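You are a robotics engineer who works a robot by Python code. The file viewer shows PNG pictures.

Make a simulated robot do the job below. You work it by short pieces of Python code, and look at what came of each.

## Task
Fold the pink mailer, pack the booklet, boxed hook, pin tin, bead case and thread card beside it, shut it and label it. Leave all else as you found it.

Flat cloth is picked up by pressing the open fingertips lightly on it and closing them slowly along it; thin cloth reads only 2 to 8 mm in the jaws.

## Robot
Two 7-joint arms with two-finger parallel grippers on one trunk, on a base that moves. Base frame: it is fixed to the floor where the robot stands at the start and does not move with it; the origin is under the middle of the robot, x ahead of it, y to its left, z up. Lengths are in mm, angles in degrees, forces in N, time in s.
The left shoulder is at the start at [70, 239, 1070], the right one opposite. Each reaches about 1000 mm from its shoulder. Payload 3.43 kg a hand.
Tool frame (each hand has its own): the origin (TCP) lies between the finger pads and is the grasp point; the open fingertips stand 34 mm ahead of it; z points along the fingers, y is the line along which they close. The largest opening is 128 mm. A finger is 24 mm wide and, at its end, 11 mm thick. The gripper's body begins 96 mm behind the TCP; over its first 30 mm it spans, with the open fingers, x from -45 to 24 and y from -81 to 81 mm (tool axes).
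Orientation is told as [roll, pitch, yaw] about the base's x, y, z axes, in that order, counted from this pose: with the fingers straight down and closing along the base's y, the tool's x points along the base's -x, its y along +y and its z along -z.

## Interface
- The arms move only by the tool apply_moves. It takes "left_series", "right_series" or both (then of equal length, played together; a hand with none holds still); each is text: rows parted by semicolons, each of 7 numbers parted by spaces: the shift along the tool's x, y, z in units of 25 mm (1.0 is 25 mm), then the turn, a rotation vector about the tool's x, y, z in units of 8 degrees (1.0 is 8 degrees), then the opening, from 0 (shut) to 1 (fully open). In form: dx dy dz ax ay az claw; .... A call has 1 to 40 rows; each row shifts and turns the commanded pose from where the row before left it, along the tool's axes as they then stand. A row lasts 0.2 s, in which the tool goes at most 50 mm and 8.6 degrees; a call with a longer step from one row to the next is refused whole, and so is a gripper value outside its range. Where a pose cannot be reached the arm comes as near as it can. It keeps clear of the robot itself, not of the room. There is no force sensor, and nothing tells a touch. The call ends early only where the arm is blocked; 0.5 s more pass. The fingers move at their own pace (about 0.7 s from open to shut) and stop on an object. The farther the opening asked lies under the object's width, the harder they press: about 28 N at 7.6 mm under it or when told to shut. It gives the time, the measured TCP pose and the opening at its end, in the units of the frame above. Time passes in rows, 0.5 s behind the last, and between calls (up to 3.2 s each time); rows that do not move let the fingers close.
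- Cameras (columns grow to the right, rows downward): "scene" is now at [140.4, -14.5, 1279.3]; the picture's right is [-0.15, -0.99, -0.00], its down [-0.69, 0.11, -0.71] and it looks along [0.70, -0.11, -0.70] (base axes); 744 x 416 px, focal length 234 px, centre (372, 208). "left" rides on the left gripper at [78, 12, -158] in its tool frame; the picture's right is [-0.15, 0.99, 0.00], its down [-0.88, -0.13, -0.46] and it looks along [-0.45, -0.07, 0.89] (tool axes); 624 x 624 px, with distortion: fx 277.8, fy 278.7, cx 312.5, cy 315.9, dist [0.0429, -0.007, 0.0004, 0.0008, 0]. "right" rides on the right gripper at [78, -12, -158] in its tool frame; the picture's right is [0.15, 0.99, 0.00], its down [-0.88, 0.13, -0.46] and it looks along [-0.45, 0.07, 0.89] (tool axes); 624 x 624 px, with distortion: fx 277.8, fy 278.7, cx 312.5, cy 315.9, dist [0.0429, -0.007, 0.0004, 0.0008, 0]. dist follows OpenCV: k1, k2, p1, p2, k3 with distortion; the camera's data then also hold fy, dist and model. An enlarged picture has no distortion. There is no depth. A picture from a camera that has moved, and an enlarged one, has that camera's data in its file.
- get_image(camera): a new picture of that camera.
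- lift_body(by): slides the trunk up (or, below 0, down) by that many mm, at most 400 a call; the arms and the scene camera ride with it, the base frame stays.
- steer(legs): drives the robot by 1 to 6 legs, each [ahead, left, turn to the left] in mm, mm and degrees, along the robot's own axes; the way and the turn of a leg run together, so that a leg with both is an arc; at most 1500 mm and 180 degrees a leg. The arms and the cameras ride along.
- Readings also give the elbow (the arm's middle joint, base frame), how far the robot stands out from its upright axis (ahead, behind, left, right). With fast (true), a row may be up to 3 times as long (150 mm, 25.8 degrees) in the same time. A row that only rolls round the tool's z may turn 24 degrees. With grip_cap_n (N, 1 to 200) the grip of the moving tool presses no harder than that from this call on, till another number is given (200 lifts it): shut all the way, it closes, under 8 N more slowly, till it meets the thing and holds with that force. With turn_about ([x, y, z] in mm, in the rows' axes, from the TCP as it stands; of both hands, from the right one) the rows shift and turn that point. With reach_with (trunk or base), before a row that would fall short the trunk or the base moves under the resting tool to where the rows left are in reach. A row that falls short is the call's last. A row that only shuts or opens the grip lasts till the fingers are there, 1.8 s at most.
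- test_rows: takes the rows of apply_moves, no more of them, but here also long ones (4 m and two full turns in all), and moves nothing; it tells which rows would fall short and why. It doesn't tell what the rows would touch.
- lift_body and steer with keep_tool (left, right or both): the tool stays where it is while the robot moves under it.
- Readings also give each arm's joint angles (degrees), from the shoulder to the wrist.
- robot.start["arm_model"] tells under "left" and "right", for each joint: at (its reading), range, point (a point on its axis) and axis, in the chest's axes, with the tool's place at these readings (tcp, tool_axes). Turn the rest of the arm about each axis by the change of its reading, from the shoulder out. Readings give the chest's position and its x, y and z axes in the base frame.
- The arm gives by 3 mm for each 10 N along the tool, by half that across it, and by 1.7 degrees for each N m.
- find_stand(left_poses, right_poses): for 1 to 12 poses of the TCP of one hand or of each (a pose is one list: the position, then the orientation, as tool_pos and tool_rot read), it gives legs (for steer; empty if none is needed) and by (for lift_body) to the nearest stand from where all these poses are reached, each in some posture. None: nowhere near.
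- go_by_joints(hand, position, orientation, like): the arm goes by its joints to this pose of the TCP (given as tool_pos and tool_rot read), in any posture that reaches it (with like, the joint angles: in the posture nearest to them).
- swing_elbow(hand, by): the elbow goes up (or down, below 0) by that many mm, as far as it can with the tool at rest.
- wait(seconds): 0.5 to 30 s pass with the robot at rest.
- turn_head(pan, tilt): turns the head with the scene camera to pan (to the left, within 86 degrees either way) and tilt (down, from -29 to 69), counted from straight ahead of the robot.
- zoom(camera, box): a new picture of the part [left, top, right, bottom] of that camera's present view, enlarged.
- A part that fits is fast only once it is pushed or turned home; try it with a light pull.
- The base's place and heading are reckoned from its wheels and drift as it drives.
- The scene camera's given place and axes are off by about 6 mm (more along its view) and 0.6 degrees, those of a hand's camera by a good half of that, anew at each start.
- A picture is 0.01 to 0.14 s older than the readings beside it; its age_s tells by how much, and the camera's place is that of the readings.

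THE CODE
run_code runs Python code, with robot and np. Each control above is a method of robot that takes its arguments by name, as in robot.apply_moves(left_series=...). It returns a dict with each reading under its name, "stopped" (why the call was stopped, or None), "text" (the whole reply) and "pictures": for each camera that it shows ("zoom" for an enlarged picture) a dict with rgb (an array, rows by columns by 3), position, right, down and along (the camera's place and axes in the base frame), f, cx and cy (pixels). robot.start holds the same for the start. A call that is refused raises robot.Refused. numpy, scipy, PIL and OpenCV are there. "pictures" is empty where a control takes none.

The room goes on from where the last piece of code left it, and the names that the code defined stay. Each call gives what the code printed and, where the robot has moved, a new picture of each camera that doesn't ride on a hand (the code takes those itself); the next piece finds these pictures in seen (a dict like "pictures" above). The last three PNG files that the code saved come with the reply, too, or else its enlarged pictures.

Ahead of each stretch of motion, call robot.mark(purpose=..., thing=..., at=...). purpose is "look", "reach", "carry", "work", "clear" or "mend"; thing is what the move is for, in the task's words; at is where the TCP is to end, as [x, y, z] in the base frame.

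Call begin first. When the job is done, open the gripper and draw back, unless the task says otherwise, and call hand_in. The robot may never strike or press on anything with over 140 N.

Request:
begin()

```text
The code runs in /workdir/runs/start0.
time_s: 0.0
left_tool_pos: [636.8, 79.6, 982.0]
left_tool_rot: [0.1, 0.1, 0.1]
left_gripper_width: 128.2
left_joint angles: [89.1, 18.9, -64.3, 87.1, 87.5, -115.3, 67.5]
left_elbow: [485.8, 350.1, 1078.7]
right_tool_pos: [438.2, -283.7, 930.2]
right_tool_rot: [0.0, 0.1, 0.0]
right_gripper_width: 128.0
right_joint angles: [75.3, 53.9, -51.8, 132.0, -78.6, 115.1, -102.3]
right_elbow: [336.8, -569.1, 1020.9]
trunk travel left (down, up): [-550.0, 390.0]
robot x, y, heading: [2.2, -1.6, 0.0]
stands out: [689.0, 299.0, 432.0, 653.0]
chest position: [5.1, -1.7, 1070.1]
chest axes: [[1.0, 0.0, -0.0042], [0.0, 1.0, 0.001], [0.0042, -0.001, 1.0]]
head pan, tilt: [-8.8, 44.3]
at 0 s; pictures: scene
```

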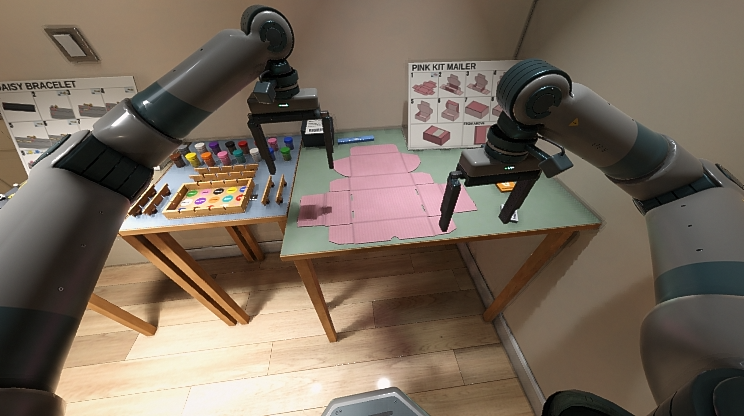

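```python
from PIL import Image
import json
print({k:(v if k not in('pictures',) else '..') for k,v in robot.start.items()})
def save(p,name):
    Image.fromarray(p['rgb']).save(name)
z=robot.zoom(camera='scene',box=[400,55,520,155]); p=z['pictures']['zoom']; save(p,'board.png'); print(p['rgb'].shape)
z=robot.zoom(camera='scene',box=[280,120,500,260]); p=z['pictures']['zoom']; save(p,'mailer.png')
z=robot.get_image(camera='right'); save(z['pictures']['right'],'r.png')
print(z['text'])
```

```text
{'stopped': None, 'text': 'time_s: 0.0\nleft_tool_pos: [636.8, 79.6, 982.0]\nleft_tool_rot: [0.1, 0.1, 0.1]\nleft_gripper_width: 128.2\nleft_joint angles: [89.1, 18.9, -64.3, 87.1, 87.5, -115.3, 67.5]\nleft_elbow: [485.8, 350.1, 1078.7]\nright_tool_pos: [438.2, -283.7, 930.2]\nright_tool_rot: [0.0, 0.1, 0.0]\nright_gripper_width: 128.0\nright_joint angles: [75.3, 53.9, -51.8, 132.0, -78.6, 115.1, -102.3]\nright_elbow: [336.8, -569.1, 1020.9]\ntrunk travel left (down, up): [-550.0, 390.0]\nrobot x, y, heading: [2.2, -1.6, 0.0]\nstands out: [689.0, 299.0, 432.0, 653.0]\nchest position: [5.1, -1.7, 1070.1]\nchest axes: [[1.0, 0.0, -0.0042], [0.0, 1.0, 0.001], [0.0042, -0.001, 1.0]]\nhead pan, tilt: [-8.8, 44.3]', 'time_s': 0.0, 'left_tool_pos': [636.8, 79.6, 982.0], 'left_tool_rot': [0.1, 0.1, 0.1], 'left_gripper_width': 128.2, 'left_joint angles': [89.1, 18.9, -64.3, 87.1, 87.5, -115.3, 67.5], 'left_elbow': [485.8, 350.1, 1078.7], 'right_tool_pos': [438.2, -283.7, 930.2], 'right_tool_rot': [0.0, 0.1, 0.0], 'right_gripper_width': 128.0, 'right_joint angles': [75.3, 53.9, -51.8, 132.0, -78.6, 115.1, -102.3], 'right_elbow': [336.8, -569.1, 1020.9], 'trunk travel left (down, up)': [-550.0, 390.0], 'robot x, y, heading': [2.2, -1.6, 0.0], 'stands out': [689.0, 299.0, 432.0, 653.0], 'chest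 position': [5.1, -1.7, 1070.1], 'chest axes': [[1.0, 0.0, -0.0042], [0.0, 1.0, 0.001], [0.0042, -0.001, 1.0]], 'head pan, tilt': [-8.8, 44.3], 'pictures': '..', 'arm_model': {'left': {'at': [89.12, 18.87, -64.27, 87.12, 87.51, -115.32, 67.51], 'range': [[-66.0, 170.0], [-23.0, 147.0], [-147.0, 147.0], [2.0, 144.0], [-164.0, 164.0], [-115.0, 115.0], [-172.0, 172.0]], 'point': [[65.5, 164.3, 0.5], [65.5, 240.5, 0.4], [187.1, 282.0, -1.0], [480.5, 351.2, 9.9], [547.8, 273.2, 55.2], [626.4, 82.2, 153.8], [626.8, 82.2, 98.8]], 'axis': [[0.0, -1.0, 0.001], [0.0111, 0.001, 0.9999], [-0.9462, -0.3234, 0.0108], [0.1304, -0.4117, -0.9019], [-0.3433, 0.8347, -0.4306], [-0.9236, -0.3834, -0.0067], [-0.0075, 0.0005, 1.0]], 'slides': [False, False, False, False, False, False, False], 'tcp': [628.2, 82.1, -82.2], 'tool_axes': [[-1.0, -0.0009, -0.0075], [-0.0009, 1.0, -0.0005], [0.0075, -0.0005, -1.0]]}, 'right': {'at': [75.33, 53.93, -51.78, 132.02, -78.59, 115.13, -102.3], 'range': [[-66.0, 170.0], [-23.0, 147.0], [-147.0, 147.0], [2.0, 144.0], [-164.0, 164.0], [-115.0, 115.0], [-172.0, 172.0]], 'point': [[65.5, -162.2, 0.8], [65.5, -238.4, 0.9], [138.8, -342.3, -17.9], [334.9, -569.6, -47.3], [385.9, -483.8, 4.6], [429.4, -281.2, 101.9], [429.8, -281.3, 46.9]], 'axis': [[0.0, -1.0, 0.001], [-0.2492, -0.0009, -0.9684], [0.5702, -0.8085, -0.1459], [-0.2886, -0.3634, 0.8858], [0.1897, 0.8851, 0.425], [-0.977, 0.2131, -0.0075], [0.0074, -0.0013, -1.0]], 'slides': [False, False, False, False, False, False, False], 'tcp': [431.1, -281.5, -134.1], 'tool_axes': [[-1.0, 0.0001, -0.0074], [0.0001, 1.0, -0.0013], [0.0074, -0.0013, -1.0]]}}}
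(416, 744, 3)
taken
at 0 s; pictures: board.png, mailer.png, r.png
```

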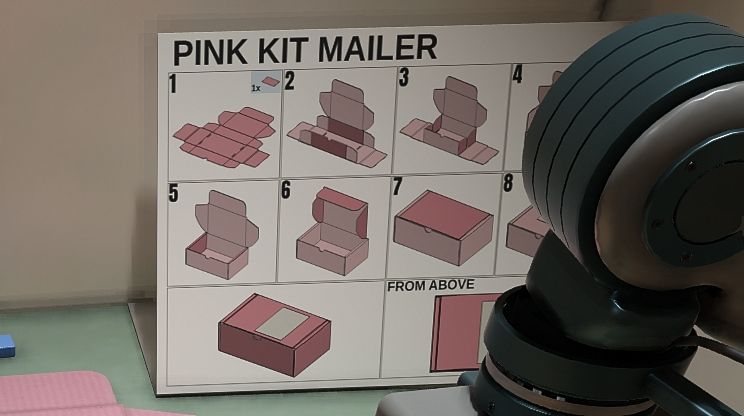

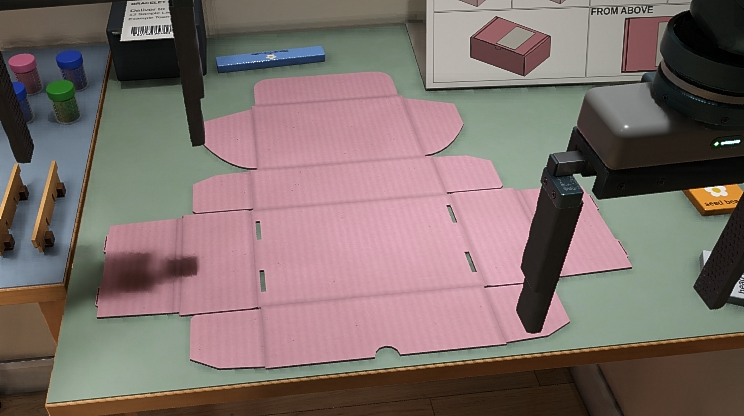

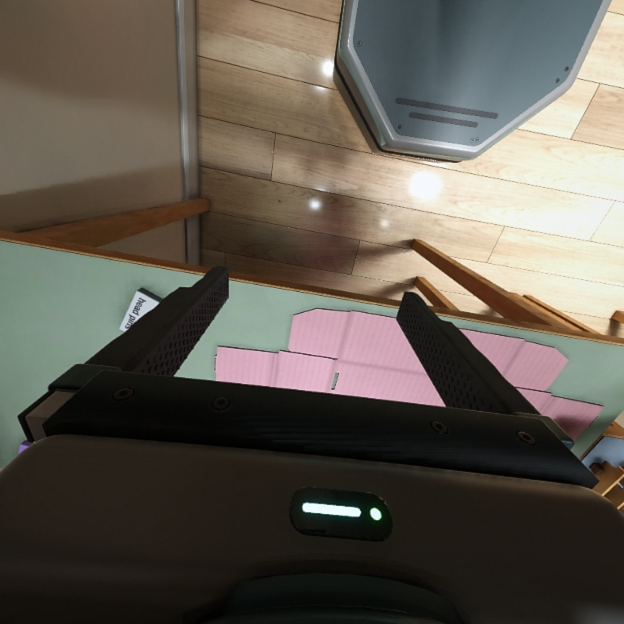

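```python
z=robot.get_image(camera='left'); save(z['pictures']['left'],'l.png')
z=robot.zoom(camera='scene',box=[408,68,468,102]); p=z['pictures']['zoom']; save(p,'b1.png')
z=robot.zoom(camera='scene',box=[440,68,500,102]); p=z['pictures']['zoom']; save(p,'b2.png')
print({k:v for k,v in p.items() if k!='rgb'})
print({k:v for k,v in robot.start['pictures']['scene'].items() if k!='rgb'})
```

```text
{'position': array([ 140.4,  -14.5, 1279.3]), 'right': array([-1.536e-01, -9.881e-01, -3.000e-04]), 'down': array([-0.6928,  0.108 , -0.713 ]), 'along': array([ 0.7045, -0.1093, -0.7012]), 'f': 2865.8, 'cx': -827.1, 'cy': 1712.9, 'age_s': 0.029}
{'position': array([ 140.4,  -14.5, 1279.3]), 'right': array([-1.536e-01, -9.881e-01, -3.000e-04]), 'down': array([-0.6928,  0.108 , -0.713 ]), 'along': array([ 0.7045, -0.1093, -0.7012]), 'f': 234.2, 'cx': 372.0, 'cy': 208.0, 'age_s': 0.029}
at 0 s; pictures: l.png, b1.png, b2.png
```

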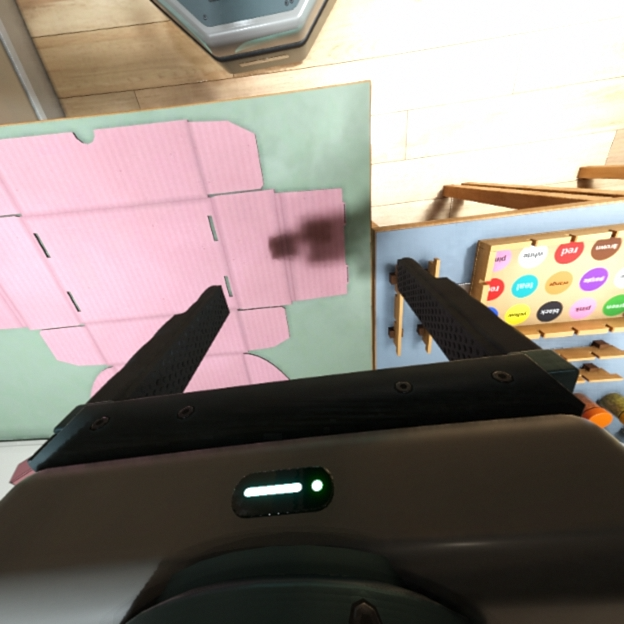

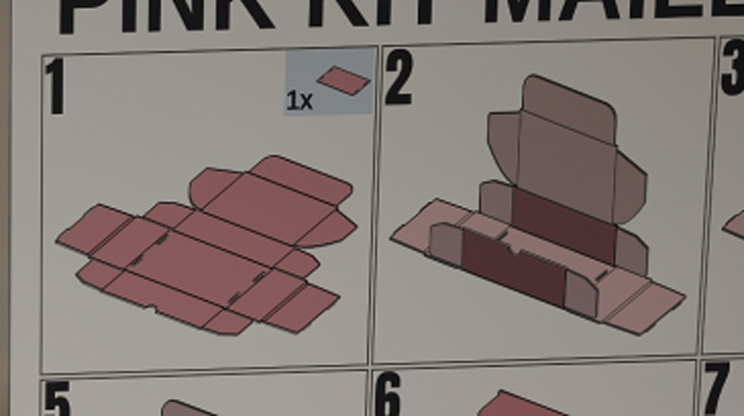

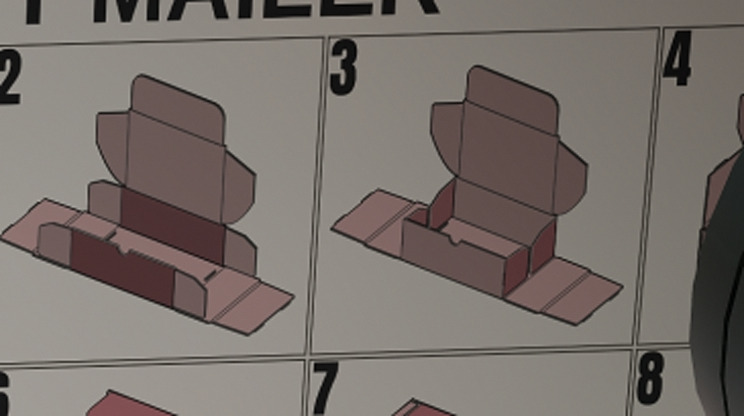

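```python
z=robot.zoom(camera='scene',box=[408,92,468,126]); p=z['pictures']['zoom']; save(p,'b3.png')
z=robot.zoom(camera='scene',box=[285,105,385,161]); p=z['pictures']['zoom']; save(p,'b4.png')
z=robot.zoom(camera='scene',box=[450,140,610,240]); p=z['pictures']['zoom']; save(p,'b5.png')
```

```text
at 0 s; pictures: b3.png, b4.png, b5.png
```

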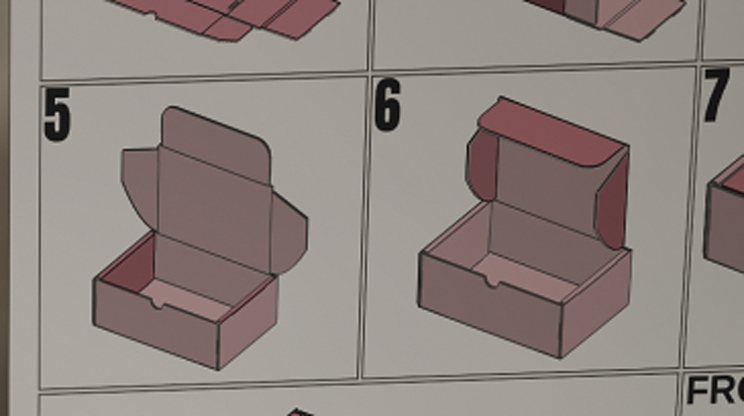

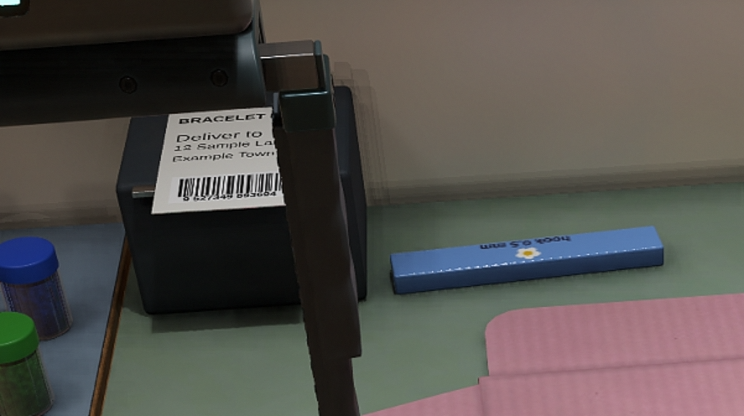

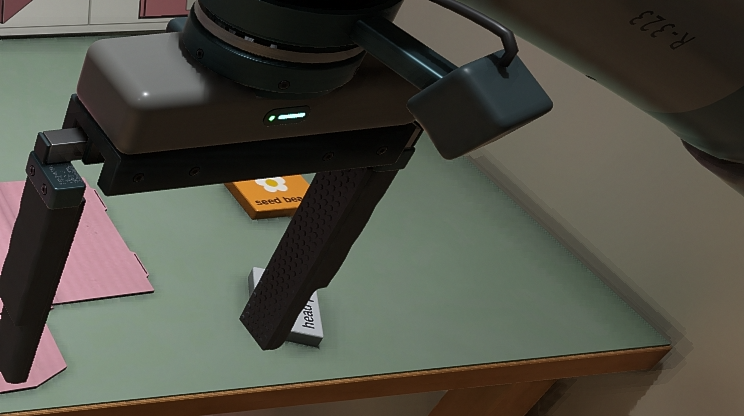

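```python
import cv2
from scipy.spatial.transform import Rotation as Rot
np.set_printoptions(precision=1,suppress=True,linewidth=160)
def pic(cam):
    return robot.get_image(camera=cam)['pictures'][cam]
def zoom(cam,box,name=None):
    p=robot.zoom(camera=cam,box=[float(b) for b in box])['pictures']['zoom']
    if name: save(p,name)
    return p
def ray(p,u,v):
    if 'dist' in p and p['dist'] is not None:
        K=np.array([[p['f'],0,p['cx']],[0,p.get('fy',p['f']),p['cy']],[0,0,1.]])
        x,y=cv2.undistortPoints(np.array([[[u,v]]],float),K,np.array(p['dist'],float))[0,0]
    else:
        x=(u-p['cx'])/p['f']; y=(v-p['cy'])/p.get('fy',p['f'])
    d=np.array(p['along'])+x*np.array(p['right'])+y*np.array(p['down'])
    return np.array(p['position'],float),d/np.linalg.norm(d)
def onz(p,u,v,z):
    o,d=ray(p,u,v); return o+d*(z-o[2])/d[2]
def tri(*obs):
    A=np.zeros((3,3));b=np.zeros(3);R=[]
    for p,u,v in obs:
        o,d=ray(p,u,v);M=np.eye(3)-np.outer(d,d);A+=M;b+=M@o;R.append((o,M))
    X=np.linalg.solve(A,b)
    return X,[round(float(np.linalg.norm(M@(X-o))),1) for o,M in R]
def proj(p,X):
    X=np.atleast_2d(np.array(X,float))-np.array(p['position'])
    c=np.stack([X@np.array(p['right']),X@np.array(p['down']),X@np.array(p['along'])],1)
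    if 'dist' in p and p['dist'] is not None:
        K=np.array([[p['f'],0,p['cx']],[0,p.get('fy',p['f']),p['cy']],[0,0,1.]])
        return cv2.projectPoints(c,np.zeros(3),np.zeros(3),K,np.array(p['dist'],float))[0][:,0]
    return np.stack([p['cx']+p['f']*c[:,0]/c[:,2],p['cy']+p.get('fy',p['f'])*c[:,1]/c[:,2]],1)
L0=pic('left');R0=pic('right');S0=pic('scene')
print({k:v for k,v in L0.items() if k!='rgb'})
zl=zoom('left',[0,90,380,400],'zl.png')
print(zl['rgb'].shape,{k:v for k,v in zl.items() if k!='rgb'})
zs=zoom('scene',[290,170,400,255],'zs.png')
zr=zoom('right',[200,270,624,460],'zr.png')
```

```text
{'position': array([ 558.6,   90.8, 1140.9]), 'right': array([0.1, 1. , 0. ]), 'down': array([ 0.9, -0.1,  0.5]), 'along': array([ 0.4, -0.1, -0.9]), 'f': 277.8, 'cx': 312.5, 'cy': 315.9, 'fy': 278.7, 'dist': array([ 0., -0.,  0.,  0.,  0.]), 'model': 'radial', 'age_s': 0.046}
(624, 624, 3) {'position': array([ 558.6,   90.8, 1140.9]), 'right': array([0.1, 1. , 0. ]), 'down': array([ 0.9, -0.1,  0.5]), 'along': array([ 0.4, -0.1, -0.9]), 'f': 471.5, 'cx': 510.1, 'cy': 427.6, 'age_s': 0.046}
at 0 s; pictures: zl.png, zs.png, zr.png
```

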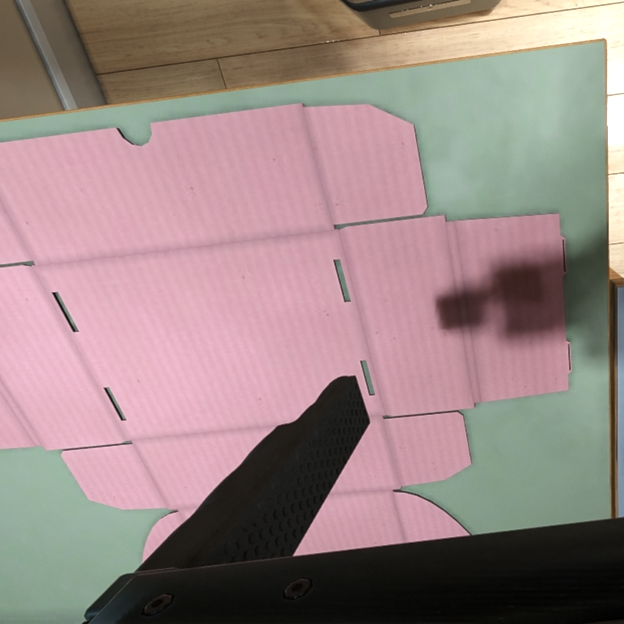

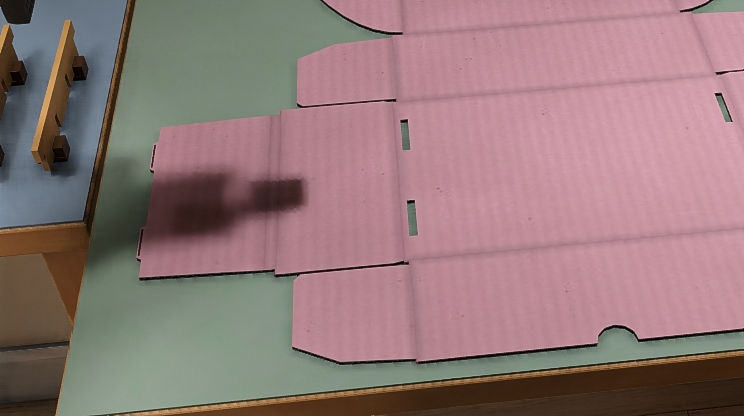

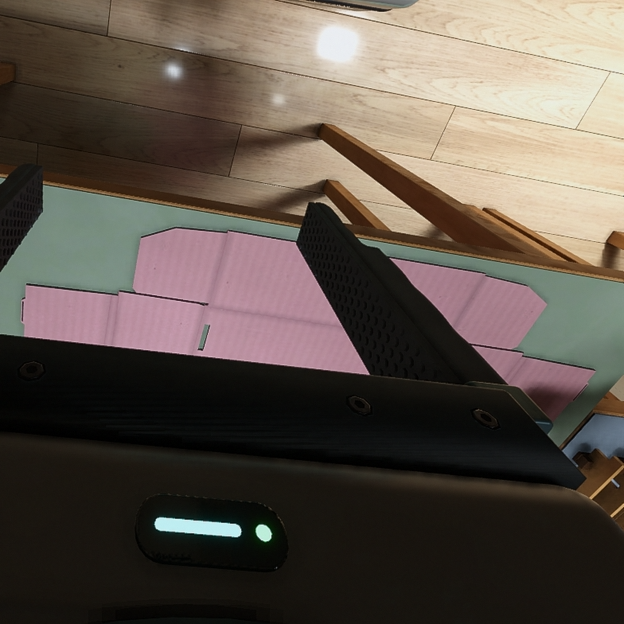

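```python
np.set_printoptions(precision=2,suppress=True,linewidth=160)
print(tri((zl,559,214),(zs,140,277),(zr,594,368)))
print(tri((zl,303,104),(zs,417,360),(zr,485,273)))
print(tri((zl,559,214),(zr,594,368)))
print(tri((zl,303,104),(zr,485,273)))
print(tri((zl,559,214),(zs,140,277)))
print(tri((zl,303,104),(zs,417,360)))
print(tri((zl,413,124),(zs,293,347),(zr,548,304)))
print(tri((zl,569,390),(zs,161,127)))
print(tri((zl,606,40),(S0,280.5,257)))
zoom('scene',[345,135,440,185],'zs2.png');
zoom('scene',[385,170,490,240],'zs3.png');
```

```text
(array([578.49, 119.88, 804.97]), [0.6, 1.1, 0.6])
(array([498.26, -24.37, 805.46]), [1.0, 0.6, 0.9])
(array([578.73, 120.35, 805.39]), [0.1, 0.1])
(array([498.38, -23.97, 805.47]), [0.9, 0.9])
(array([578.93, 119.97, 803.36]), [0.6, 0.6])
(array([497.77, -24.29, 805.42]), [0.7, 0.7])
(array([517.09,  38.13, 806.73]), [0.5, 1.7, 1.7])
(array([703.64, 115.57, 803.15]), [0.5, 0.5])
(array([492.02, 156.22, 796.75]), [0.8, 0.8])
at 0 s; pictures: zs2.png, zs3.png
```

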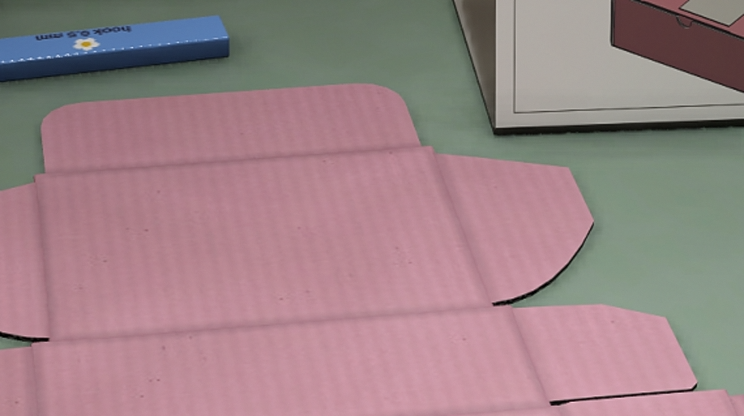

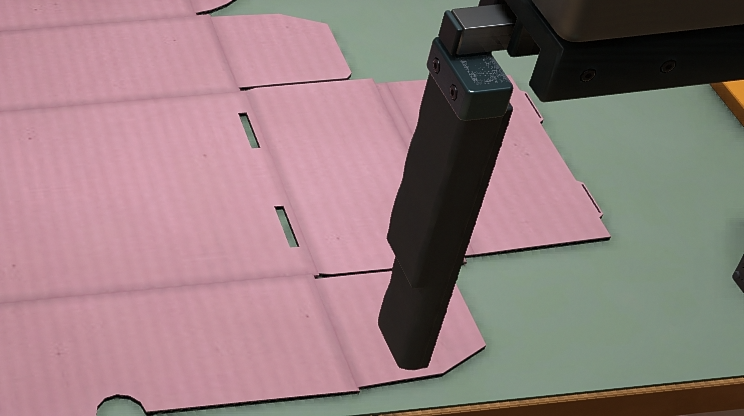

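```python
from PIL import ImageDraw
def ortho(p,z,xr,yr,s=2.0,grid=20,name=None):
    # picture: up = +x, right = -y
    H=int((xr[1]-xr[0])*s);W=int((yr[1]-yr[0])*s)
    yy,xx=np.meshgrid(yr[1]-np.arange(W)/s,xr[1]-np.arange(H)/s)
    P=np.stack([xx.ravel(),yy.ravel(),np.full(xx.size,z)],1)
    uv=proj(p,P).reshape(H,W,2).astype(np.float32)
    im=cv2.remap(p['rgb'],uv[...,0]-0.0,uv[...,1]-0.0,cv2.INTER_CUBIC)
    I=Image.fromarray(im)
    if grid:
        d=ImageDraw.Draw(I,'RGBA')
        for x in range(int(np.ceil(xr[0]/grid))*grid,int(xr[1]),grid):
            v=(xr[1]-x)*s; d.line([(0,v),(W,v)],fill=(255,255,0,60)); d.text((0,v-10),str(x),fill=(255,255,0,255))
        for y in range(int(np.ceil(yr[0]/grid))*grid,int(yr[1]),grid):
            u=(yr[1]-y)*s; d.line([(u,0),(u,H)],fill=(255,255,0,60)); d.text((u+1,0),str(y),fill=(255,255,0,255))
    if name: I.save(name)
    return I
zs=zoom('scene',[285,125,485,255])
ortho(zs,805,(460,1020),(-420,180),2,20,'o1.png')
zl2=zoom('left',[0,60,400,460])
ortho(zl2,805,(460,860),(-320,180),2.4,20,'o2.png');
```

```text
at 0 s; pictures: o1.png, o2.png
```

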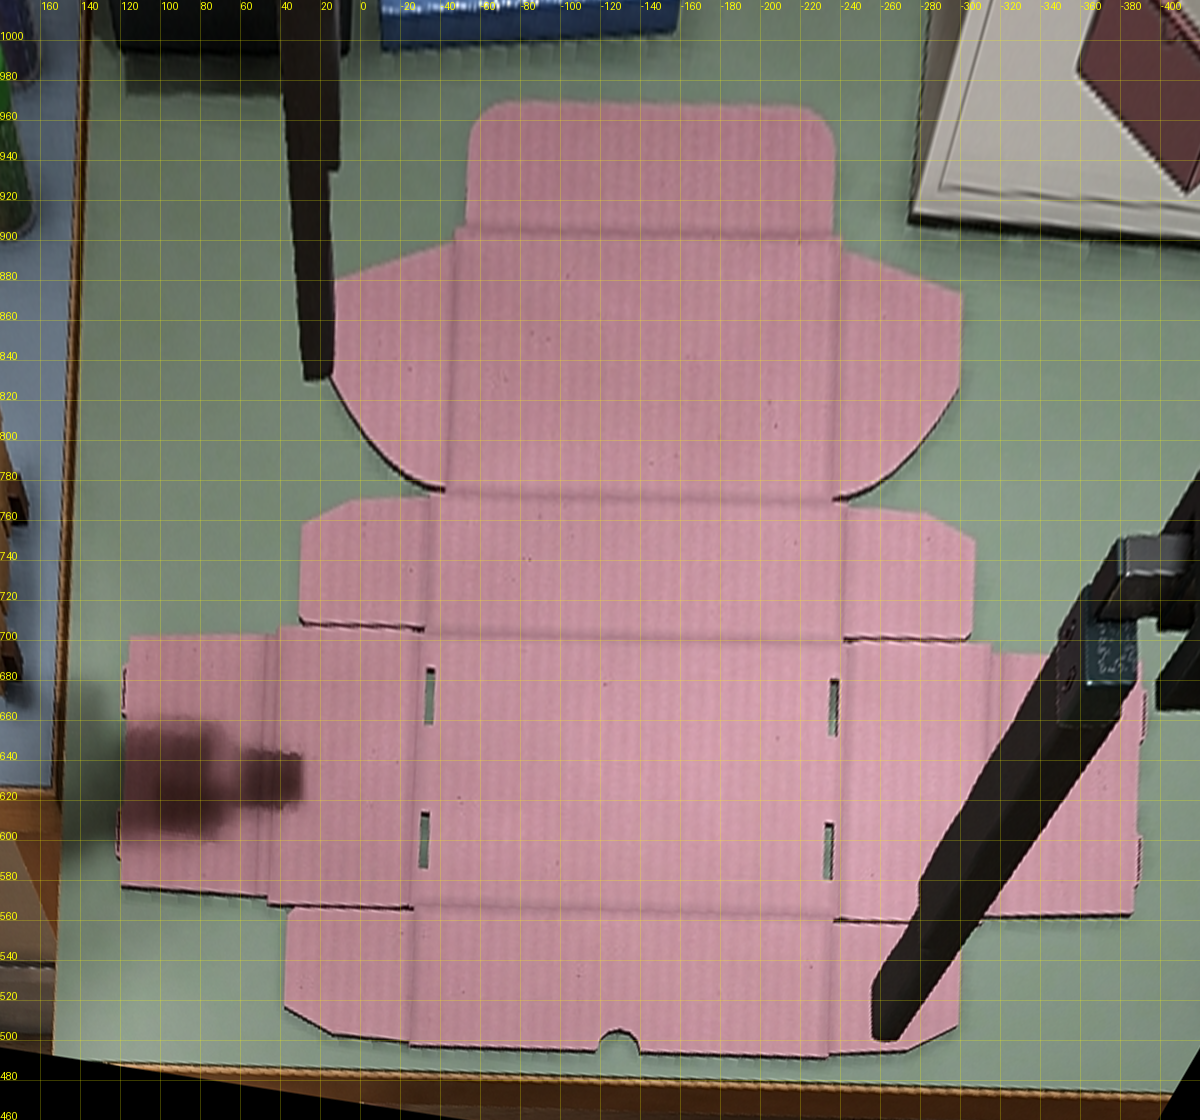

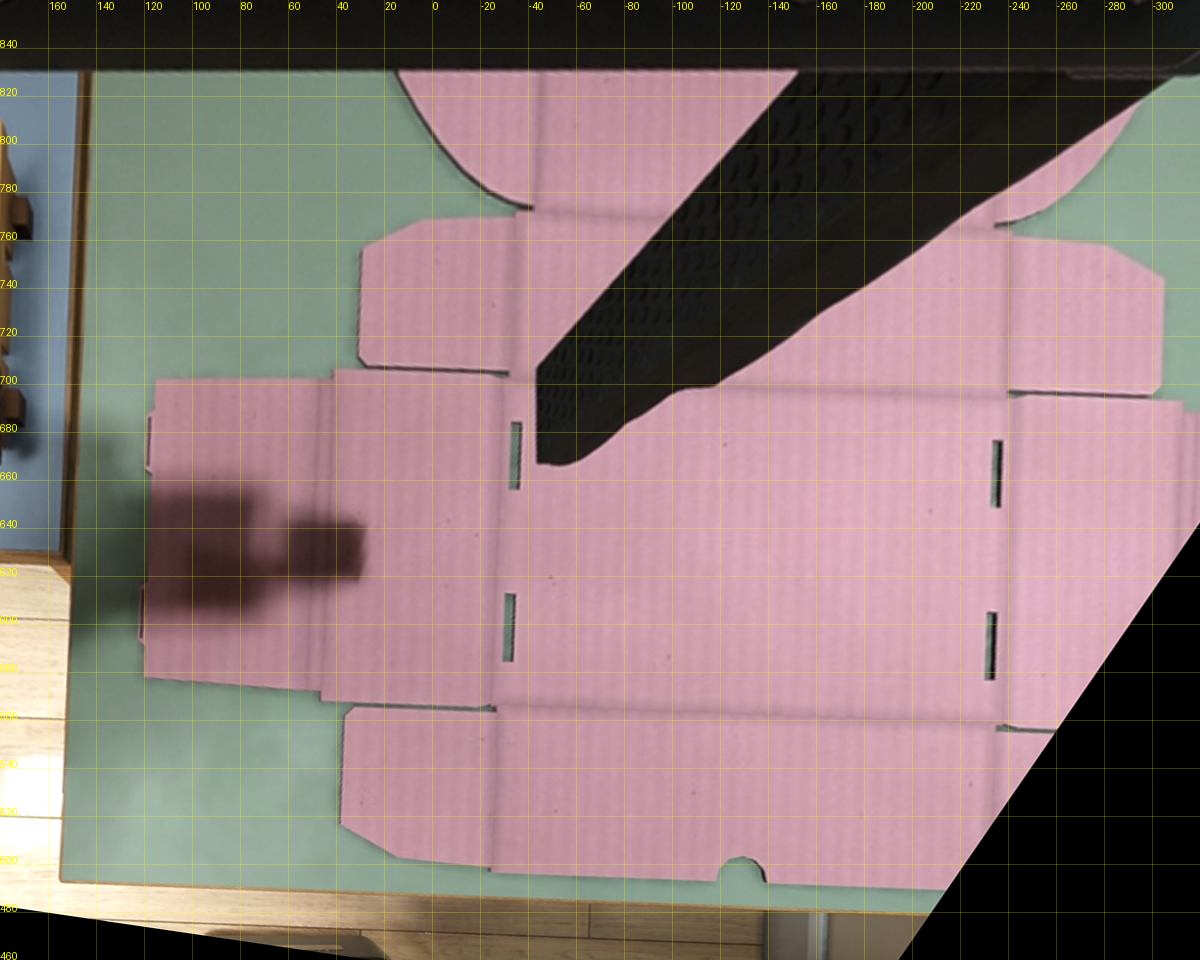

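```python
a=zoom('scene',[292,205,352,250],'e1.png')
b=zoom('right',[195,255,345,405],'e2.png')
c=zoom('left',[230,70,380,220],'e3.png')
```

```text
at 0 s; pictures: e1.png, e2.png, e3.png
```

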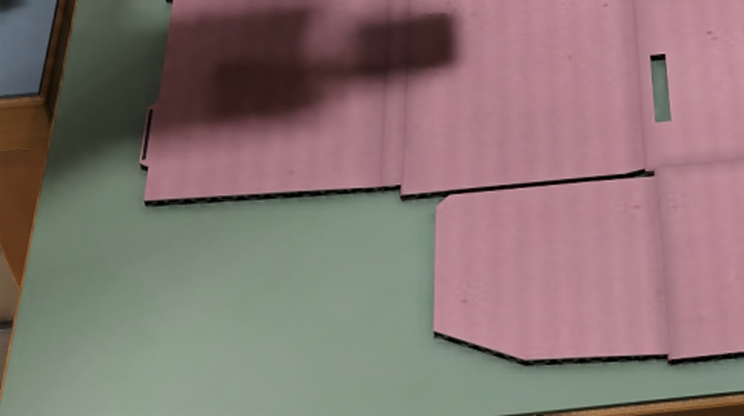

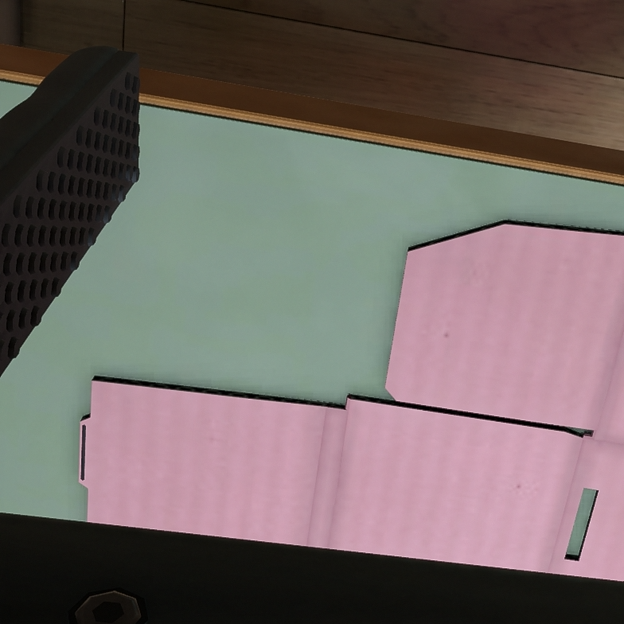

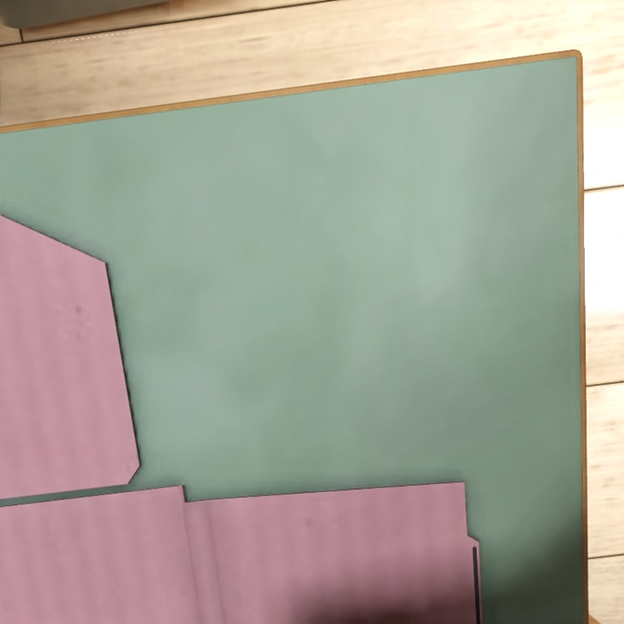

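```python
print(a['f'],b['f'],c['f'])
print('inner corner',tri((a,145.5,201),(c,464.5,482.5)))
print('outer wall corner',tri((a,401,194),(c,184,486)))
print('ear corner',tri((a,434.5,331),(c,106,263)))
print('ear corner2',tri((a,449,195),(c,128,483)))
d=zoom('scene',[270,235,320,265],'e4.png')
e=zoom('scene',[445,205,495,235],'e5.png')
f=zoom('left',[160,250,460,400],'e6.png')
```

```text
2165.2 1161.4 1164.4
inner corner (array([578.7 , 120.21, 803.06]), [0.5, 0.5])
outer wall corner (array([568.76,  46.77, 804.29]), [0.5, 0.5])
ear corner (array([517.21,  38.27, 804.36]), [0.5, 0.5])
ear corner2 (array([565.82,  32.69, 804.86]), [0.3, 0.3])
at 0 s; pictures: e4.png, e5.png, e6.png
```

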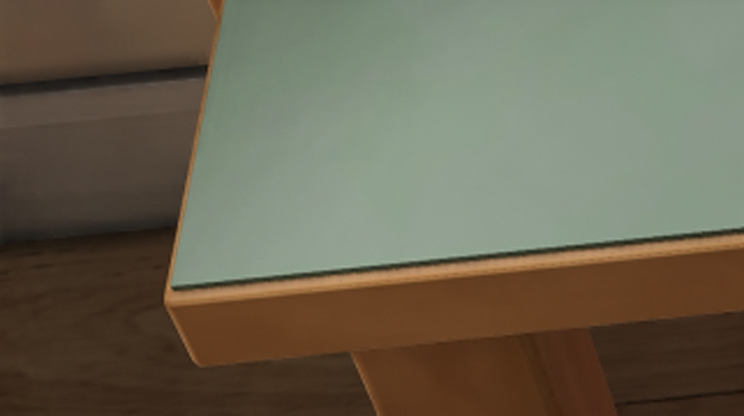

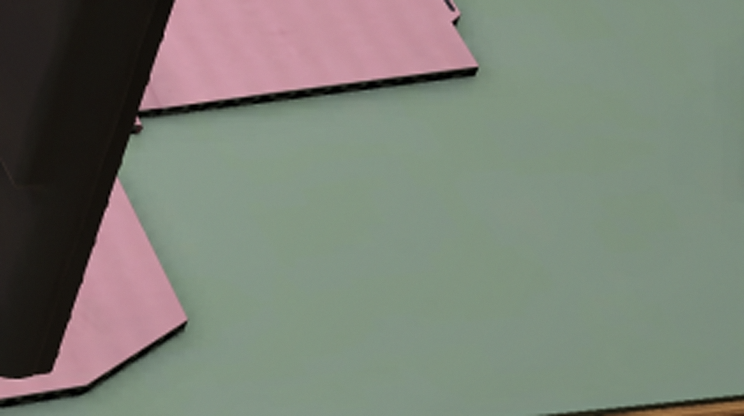

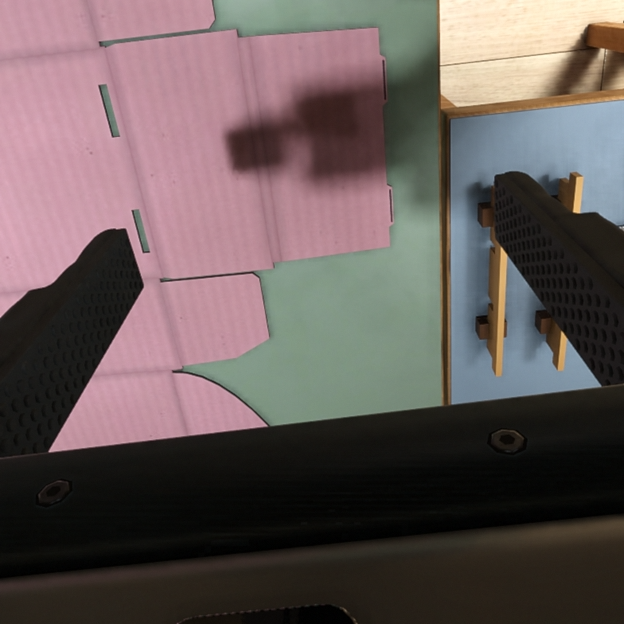

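```python
print('table corner',tri((d,172,286),(c,576,56)))
R_DOWN=np.diag([-1.,1.,-1.])
def rpy2R(rpy):
    return Rot.from_euler('xyz',rpy,degrees=True).as_matrix()@R_DOWN
def R2rpy(R):
    return Rot.from_matrix(R@R_DOWN.T).as_euler('xyz',degrees=True)
ST=dict(robot.start)
def pose(h,st=None):
    st=st or ST
    return np.array(st[h+'_tool_pos'],float),rpy2R(st[h+'_tool_rot'])
def planeview(p,O,U,V,ur,vr,s=6,grid=10,name=None):
    W=int((ur[1]-ur[0])*s);H=int((vr[1]-vr[0])*s)
    uu,vv=np.meshgrid(ur[0]+np.arange(W)/s,vr[0]+np.arange(H)/s)
    P=np.array(O)[None]+uu.reshape(-1,1)*np.array(U)[None]+vv.reshape(-1,1)*np.array(V)[None]
    uv=proj(p,P).reshape(H,W,2).astype(np.float32)
    I=Image.fromarray(cv2.remap(p['rgb'],uv[...,0],uv[...,1],cv2.INTER_CUBIC))
    dd=ImageDraw.Draw(I,'RGBA')
    for u in range(int(np.ceil(ur[0]/grid))*grid,int(ur[1]),grid):
        x=(u-ur[0])*s; dd.line([(x,0),(x,H)],fill=(255,255,0,60)); dd.text((x+1,0),str(u),fill=(255,255,0,255))
    for v in range(int(np.ceil(vr[0]/grid))*grid,int(vr[1]),grid):
        y=(v-vr[0])*s; dd.line([(0,y),(W,y)],fill=(255,255,0,60)); dd.text((0,y-10),str(v),fill=(255,255,0,255))
    if name:I.save(name)
    return I
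def gam(p,g=0.5):
    q=dict(p); q['rgb']=(255*(p['rgb']/255.)**g).astype(np.uint8); return q
P,R=pose('left')
g=zoom('left',[380,230,600,450])
planeview(gam(g),P+R[:,0]*12,R[:,1],R[:,2],(40,110),(-100,45),6,10,'f1.png')
P,R=pose('right')
g=zoom('scene',[425,160,485,240])
planeview(gam(g),P+R[:,0]*12,R[:,1],R[:,2],(40,110),(-100,45),6,10,'f2.png')
g=zoom('scene',[430,205,470,235]);save(gam(g),'f3.png')
```

```text
table corner (array([493.02, 154.74, 800.86]), [0.5, 0.5])
at 0 s; pictures: f1.png, f2.png, f3.png
```

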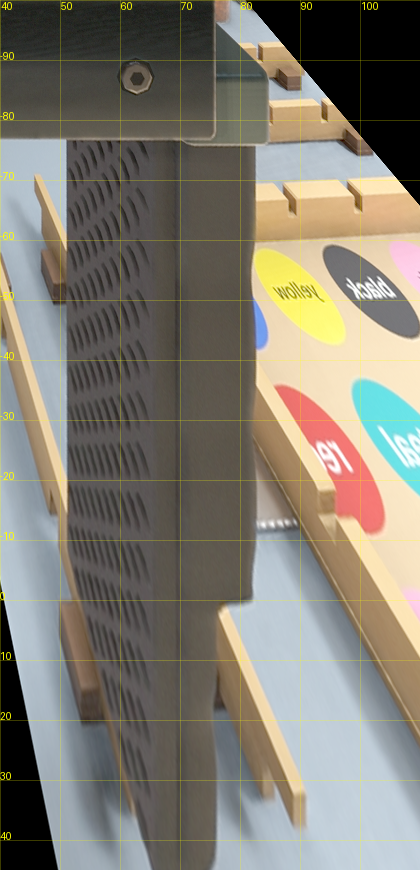

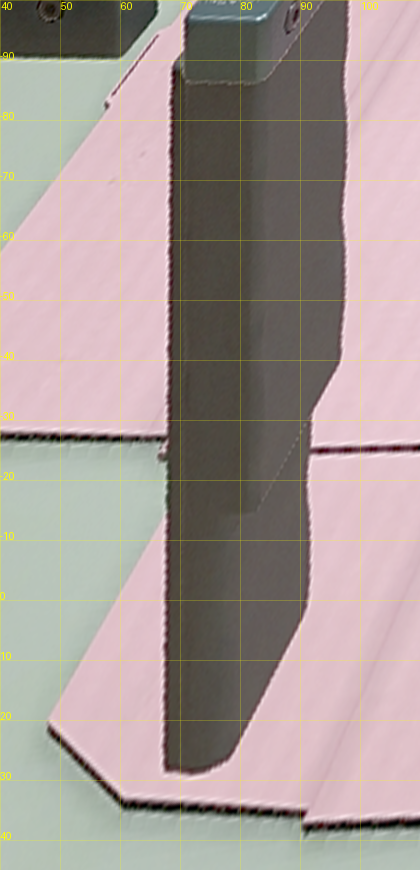

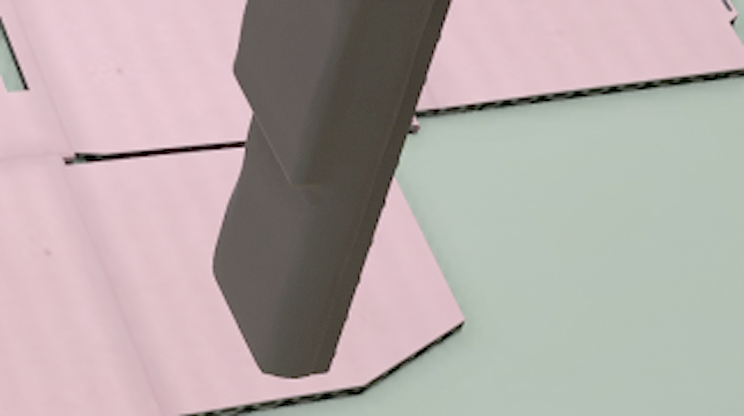

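```python
print('table FR',onz(S0,600,224,801))
print('table BL',onz(S0,302,138,801), onz(S0,400,127,801))
for uv in [(455,235),(500,325),(540,400)]: print('skirt',onz(S0,*uv,0))
for uv in [(333,341),(487,320),(243,323),(255,260)]: print('leg',onz(S0,*uv,0))
for uv in [(200,255),(197,130),(197,10)]: print('skirt R',onz(R0,*uv,0))
for uv in [(378,155),(470,162),(340,60),(565,85)]: print('base',onz(R0,*uv,200),onz(R0,*uv,300))
zoom('scene',[470,150,620,260],'g1.png')
zoom('right',[0,270,220,490],'g2.png')
ortho(S0,801,(300,1300),(-900,400),0.9,100,'g3.png');
```

```text
table FR [ 464.05 -692.78  801.  ]
table BL [1078.84  136.2   801.  ] [1114.33 -293.07  801.  ]
skirt [1071.41 -744.41    0.  ]
skirt [ 472.39 -734.72    0.  ]
skirt [ 166.62 -740.29    0.  ]
leg [529.77 120.33   0.  ]
leg [ 505.86 -680.76    0.  ]
leg [686.76 579.41   0.  ]
leg [1074.41  593.33    0.  ]
skirt R [ 712.07 -692.05    0.  ]
skirt R [ 301.64 -682.31    0.  ]
skirt R [  27.88 -666.23    0.  ]
base [ 296.55 -123.74  200.  ] [ 303.84 -143.07  300.  ]
base [279.38 130.3  200.  ] [288.6   82.43 300.  ]
base [ 122.08 -264.58  200.  ] [ 148.98 -268.08  300.  ]
base [ 96.43 288.86 200.  ] [126.21 223.16 300.  ]
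at 0 s; pictures: g1.png, g2.png, g3.png
```

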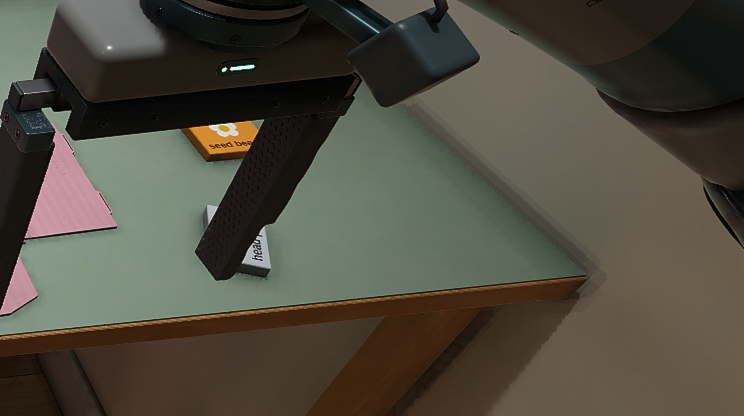

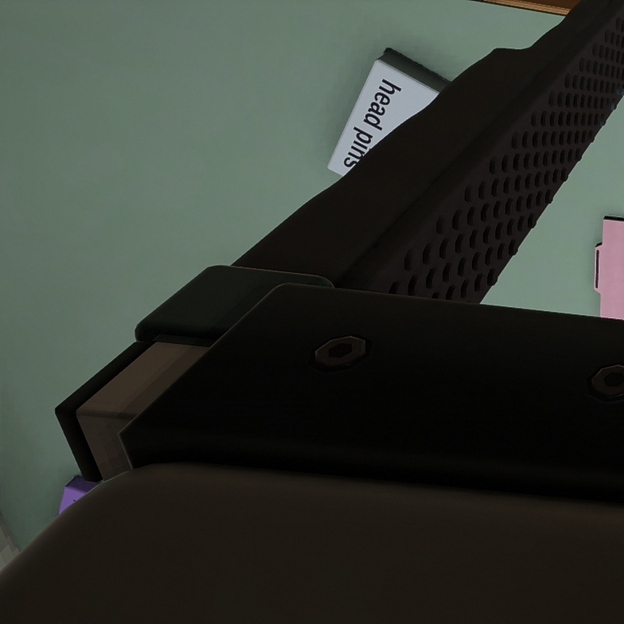

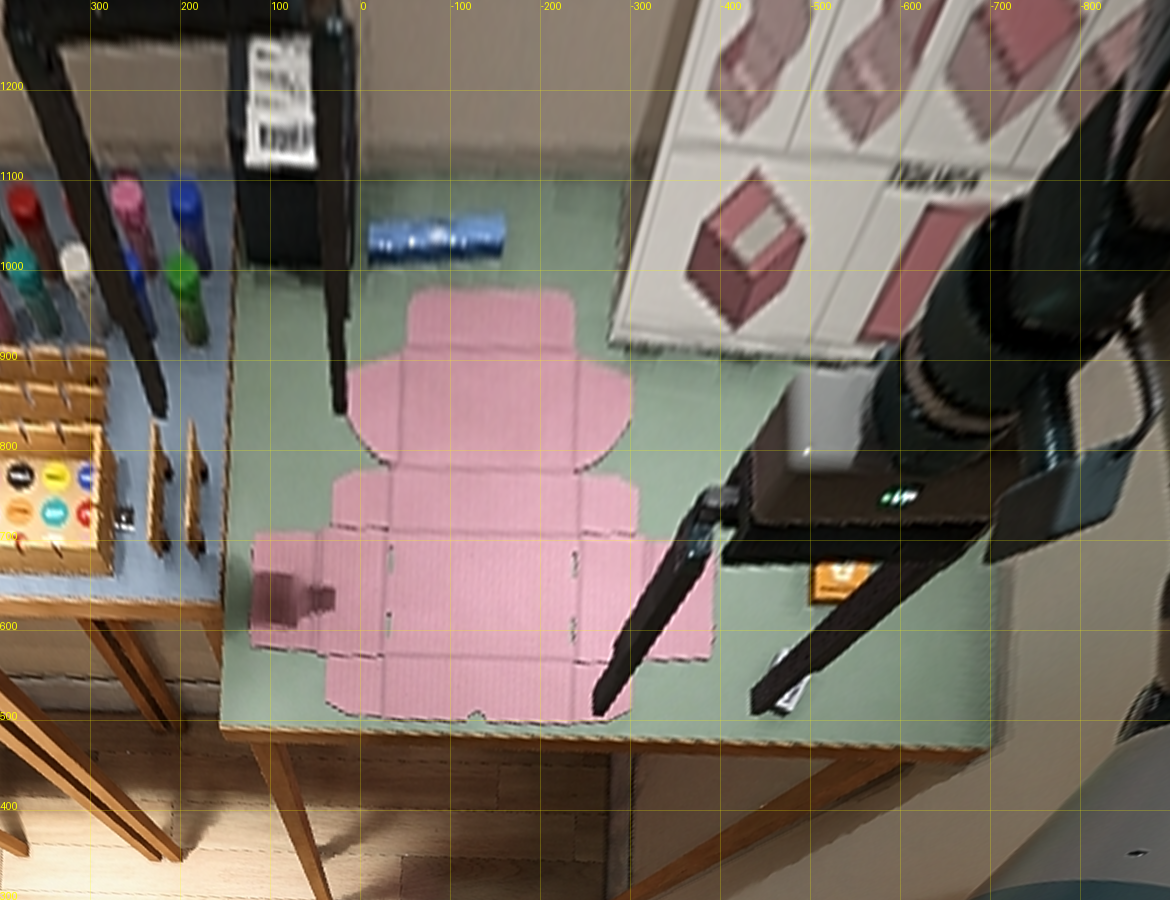

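```python
from scipy.optimize import least_squares
AM=robot.start['arm_model']
def fk(h,q,chest=None,C=None):
    m=AM[h]; T=np.eye(4); pts=[]
    for i in range(7):
        a=np.array(m['axis'][i],float);a/=np.linalg.norm(a);p=np.array(m['point'][i],float)
        pts.append(T[:3,:3]@p+T[:3,3])
        Ri=Rot.from_rotvec(a*np.radians(q[i]-m['at'][i])).as_matrix()
        Ti=np.eye(4);Ti[:3,:3]=Ri;Ti[:3,3]=p-Ri@p; T=T@Ti
    tcp=T[:3,:3]@np.array(m['tcp'])+T[:3,3]; R=T[:3,:3]@np.array(m['tool_axes']).T
    pts=np.array(pts)
    if chest is not None:
        C=np.eye(3) if C is None else C
        return C@tcp+chest,C@R,pts@C.T+chest
    return tcp,R,pts
def ik(h,P,R,chest,q0=None,C=None,w=0.03,elb=None):
    m=AM[h]; q0=np.array(m['at'] if q0 is None else q0,float); rg=np.array(m['range'])
    def f(q):
        t,Rr,pts=fk(h,q,chest,C)
        r=[t-P,Rot.from_matrix(Rr.T@R).as_rotvec()*300,w*(q-q0)]
        if elb is not None: r.append([0.1*(pts[3,2]-elb)])
        return np.concatenate(r)
    s=least_squares(f,np.clip(q0,rg[:,0]+1e-3,rg[:,1]-1e-3),bounds=(rg[:,0],rg[:,1]))
    t,Rr,pts=fk(h,s.x,chest,C)
    return s.x,np.linalg.norm(s.fun[:6]),pts[3]
def Rz(a): return Rot.from_euler('z',a,degrees=True).as_matrix()
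def Rx(a): return Rot.from_euler('x',a,degrees=True).as_matrix()
def Ry(a): return Rot.from_euler('y',a,degrees=True).as_matrix()
np.set_printoptions(precision=0,suppress=True,linewidth=160)
keys=[('left','front',[525,-150,835],Rz(-90)@R_DOWN),('left','back',[940,-140,835],Rz(-90)@R_DOWN),('left','backtop',[600,-135,1050],Ry(-20)@Rz(-90)@R_DOWN),
('left','side',[640,90,835],R_DOWN),('left','sidetop',[640,-90,920],R_DOWN),('left','hold',[620,-90,835],Rx(-30)@R_DOWN),
('right','hold',[620,-180,830],Rx(40)@R_DOWN),('right','side',[626,-360,835],R_DOWN),('right','sidetop',[630,-180,920],R_DOWN),('right','goods',[640,-520,830],R_DOWN),('right','goods',[780,-600,830],Rz(-90)@R_DOWN),('left','hook',[1012,-85,840],Rz(-90)@R_DOWN)]
for dx,dy,dz in [(150,0,100),(170,0,200),(170,0,300)]:
    print(dx,dy,dz)
    ch=np.array([5+dx,-2+dy,1070+dz])
    for h,n,P,R in keys:
        q,e,el=ik(h,np.array(P,float),R,ch)
        print('  ',h,n,q,round(e,1),el)
```

```text
150 0 100
   left front [ 71.  -5. -90. 109.  73. -97.  22.] 0.0 [ 623.  172. 1037.]
   left back [ 81. -23. -85.  10.  80. -79. -57.] 40.5 [ 598.   41. 1116.]
   left backtop [  93.   -5.  -77.  112.   79. -110.   23.] 0.0 [ 644.  172. 1203.]
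   left side [  64.   29.  -74.  118.   71. -103.   84.] 0.0 [ 576.  416. 1006.]
   left sidetop [  74.    4.  -74.  103.   77. -108.   95.] 0.0 [ 636.  234. 1060.]
   left hold [ 52.  18. -66. 115.  63. -83.  84.] 0.0 [558. 340. 924.]
   right hold [  37.   56.  -50.  121.  -91.   66. -130.] 0.0 [ 396. -583.  979.]
   right side [  55.   64.  -63.  122. -105.   93. -126.] 0.0 [ 403. -614. 1061.]
   right sidetop [ 67.  39. -63. 126. -98. 110. -99.] 0.0 [ 548. -490. 1047.]
   right goods [  54.   77.  -64.  107. -100.   84. -152.] 0.0 [ 331. -651. 1109.]
   right goods [  62.   60.  -60.   68. -105.   90.  -85.] 0.0 [ 442. -595. 1073.]
   left hook [ 82. -18. -85.  10.  80. -76. -62.] 73.2 [ 615.   77. 1120.]
170 0 200
   left front [  65.   -4. -100.  105.   64.  -90.   22.] 0.0 [ 623.  173. 1086.]
   left back [ 73. -23. -85.  10.  76. -72. -56.] 41.7 [ 607.   41. 1163.]
   left backtop [  86.   -5.  -87.  116.   71. -104.   28.] 0.0 [ 664.  170. 1246.]
   left side [ 55.  29. -80. 115.  60. -96.  82.] 0.0 [ 565.  419. 1054.]
   left sidetop [  64.    5.  -80.  104.   67. -103.   94.] 0.0 [ 632.  242. 1092.]
   left hold [ 43.  19. -71. 111.  54. -75.  79.] 0.0 [535. 349. 978.]
   right hold [  30.   55.  -55.  116.  -97.   57. -138.] 0.0 [ 390. -576. 1049.]
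   right side [  46.   64.  -69.  119. -115.   82. -126.] 0.0 [ 406. -611. 1129.]
   right sidetop [  57.   41.  -69.  127. -111.  103. -101.] 0.0 [ 535. -498. 1093.]
   right goods [  46.   75.  -70.  104. -106.   71. -151.] 0.0 [ 349. -647. 1183.]
   right goods [  53.   58.  -61.   66. -105.   80.  -86.] 0.0 [ 449. -591. 1135.]
   left hook [ 75. -18. -87.  10.  79. -69. -61.] 72.9 [ 625.   77. 1168.]
170 0 300
   left front [  58.   -5. -107.   95.   57.  -81.   17.] 0.0 [ 597.  173. 1140.]
   left back [ 65. -22. -88.  10.  74. -63. -55.] 66.8 [ 592.   48. 1213.]
   left backtop [ 80.  -4. -98. 114.  60. -98.  29.] 0.0 [ 658.  173. 1291.]
   left side [ 49.  28. -85. 105.  52. -86.  77.] 0.0 [ 540.  410. 1115.]
   left sidetop [ 57.   5. -85.  97.  58. -95.  89.] 0.0 [ 604.  246. 1142.]
   left hold [ 38.  19. -75. 100.  50. -64.  71.] 0.0 [ 503.  345. 1047.]
   right hold [  24.   50.  -58.  103.  -98.   51. -149.] 0.0 [ 380. -549. 1107.]
   right side [  40.   59.  -74.  109. -123.   73. -128.] 0.0 [ 408. -591. 1188.]
   right sidetop [  49.   41.  -75.  119. -122.   94. -106.] 0.0 [ 509. -496. 1153.]
   right goods [  39.   68.  -72.   94. -111.   62. -153.] 0.0 [ 367. -628. 1234.]
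   right goods [  48.   51.  -63.   52. -106.   70.  -92.] 0.0 [ 468. -557. 1190.]
   left hook [ 67. -17. -85.  10.  73. -61. -61.] 97.1 [ 611.   83. 1219.]
at 0 s; pictures: none, as the robot has not moved
```

```python
w1=zoom('scene',[440,280,600,416]);save(gam(w1,0.7),'w1.png')
w2=zoom('right',[100,60,320,280]);save(gam(w2,0.7),'w2.png')
w3=zoom('scene',[570,205,630,245]);save(gam(w3,0.7),'w3.png')
```

```text
at 0 s; pictures: w1.png, w2.png, w3.png
```

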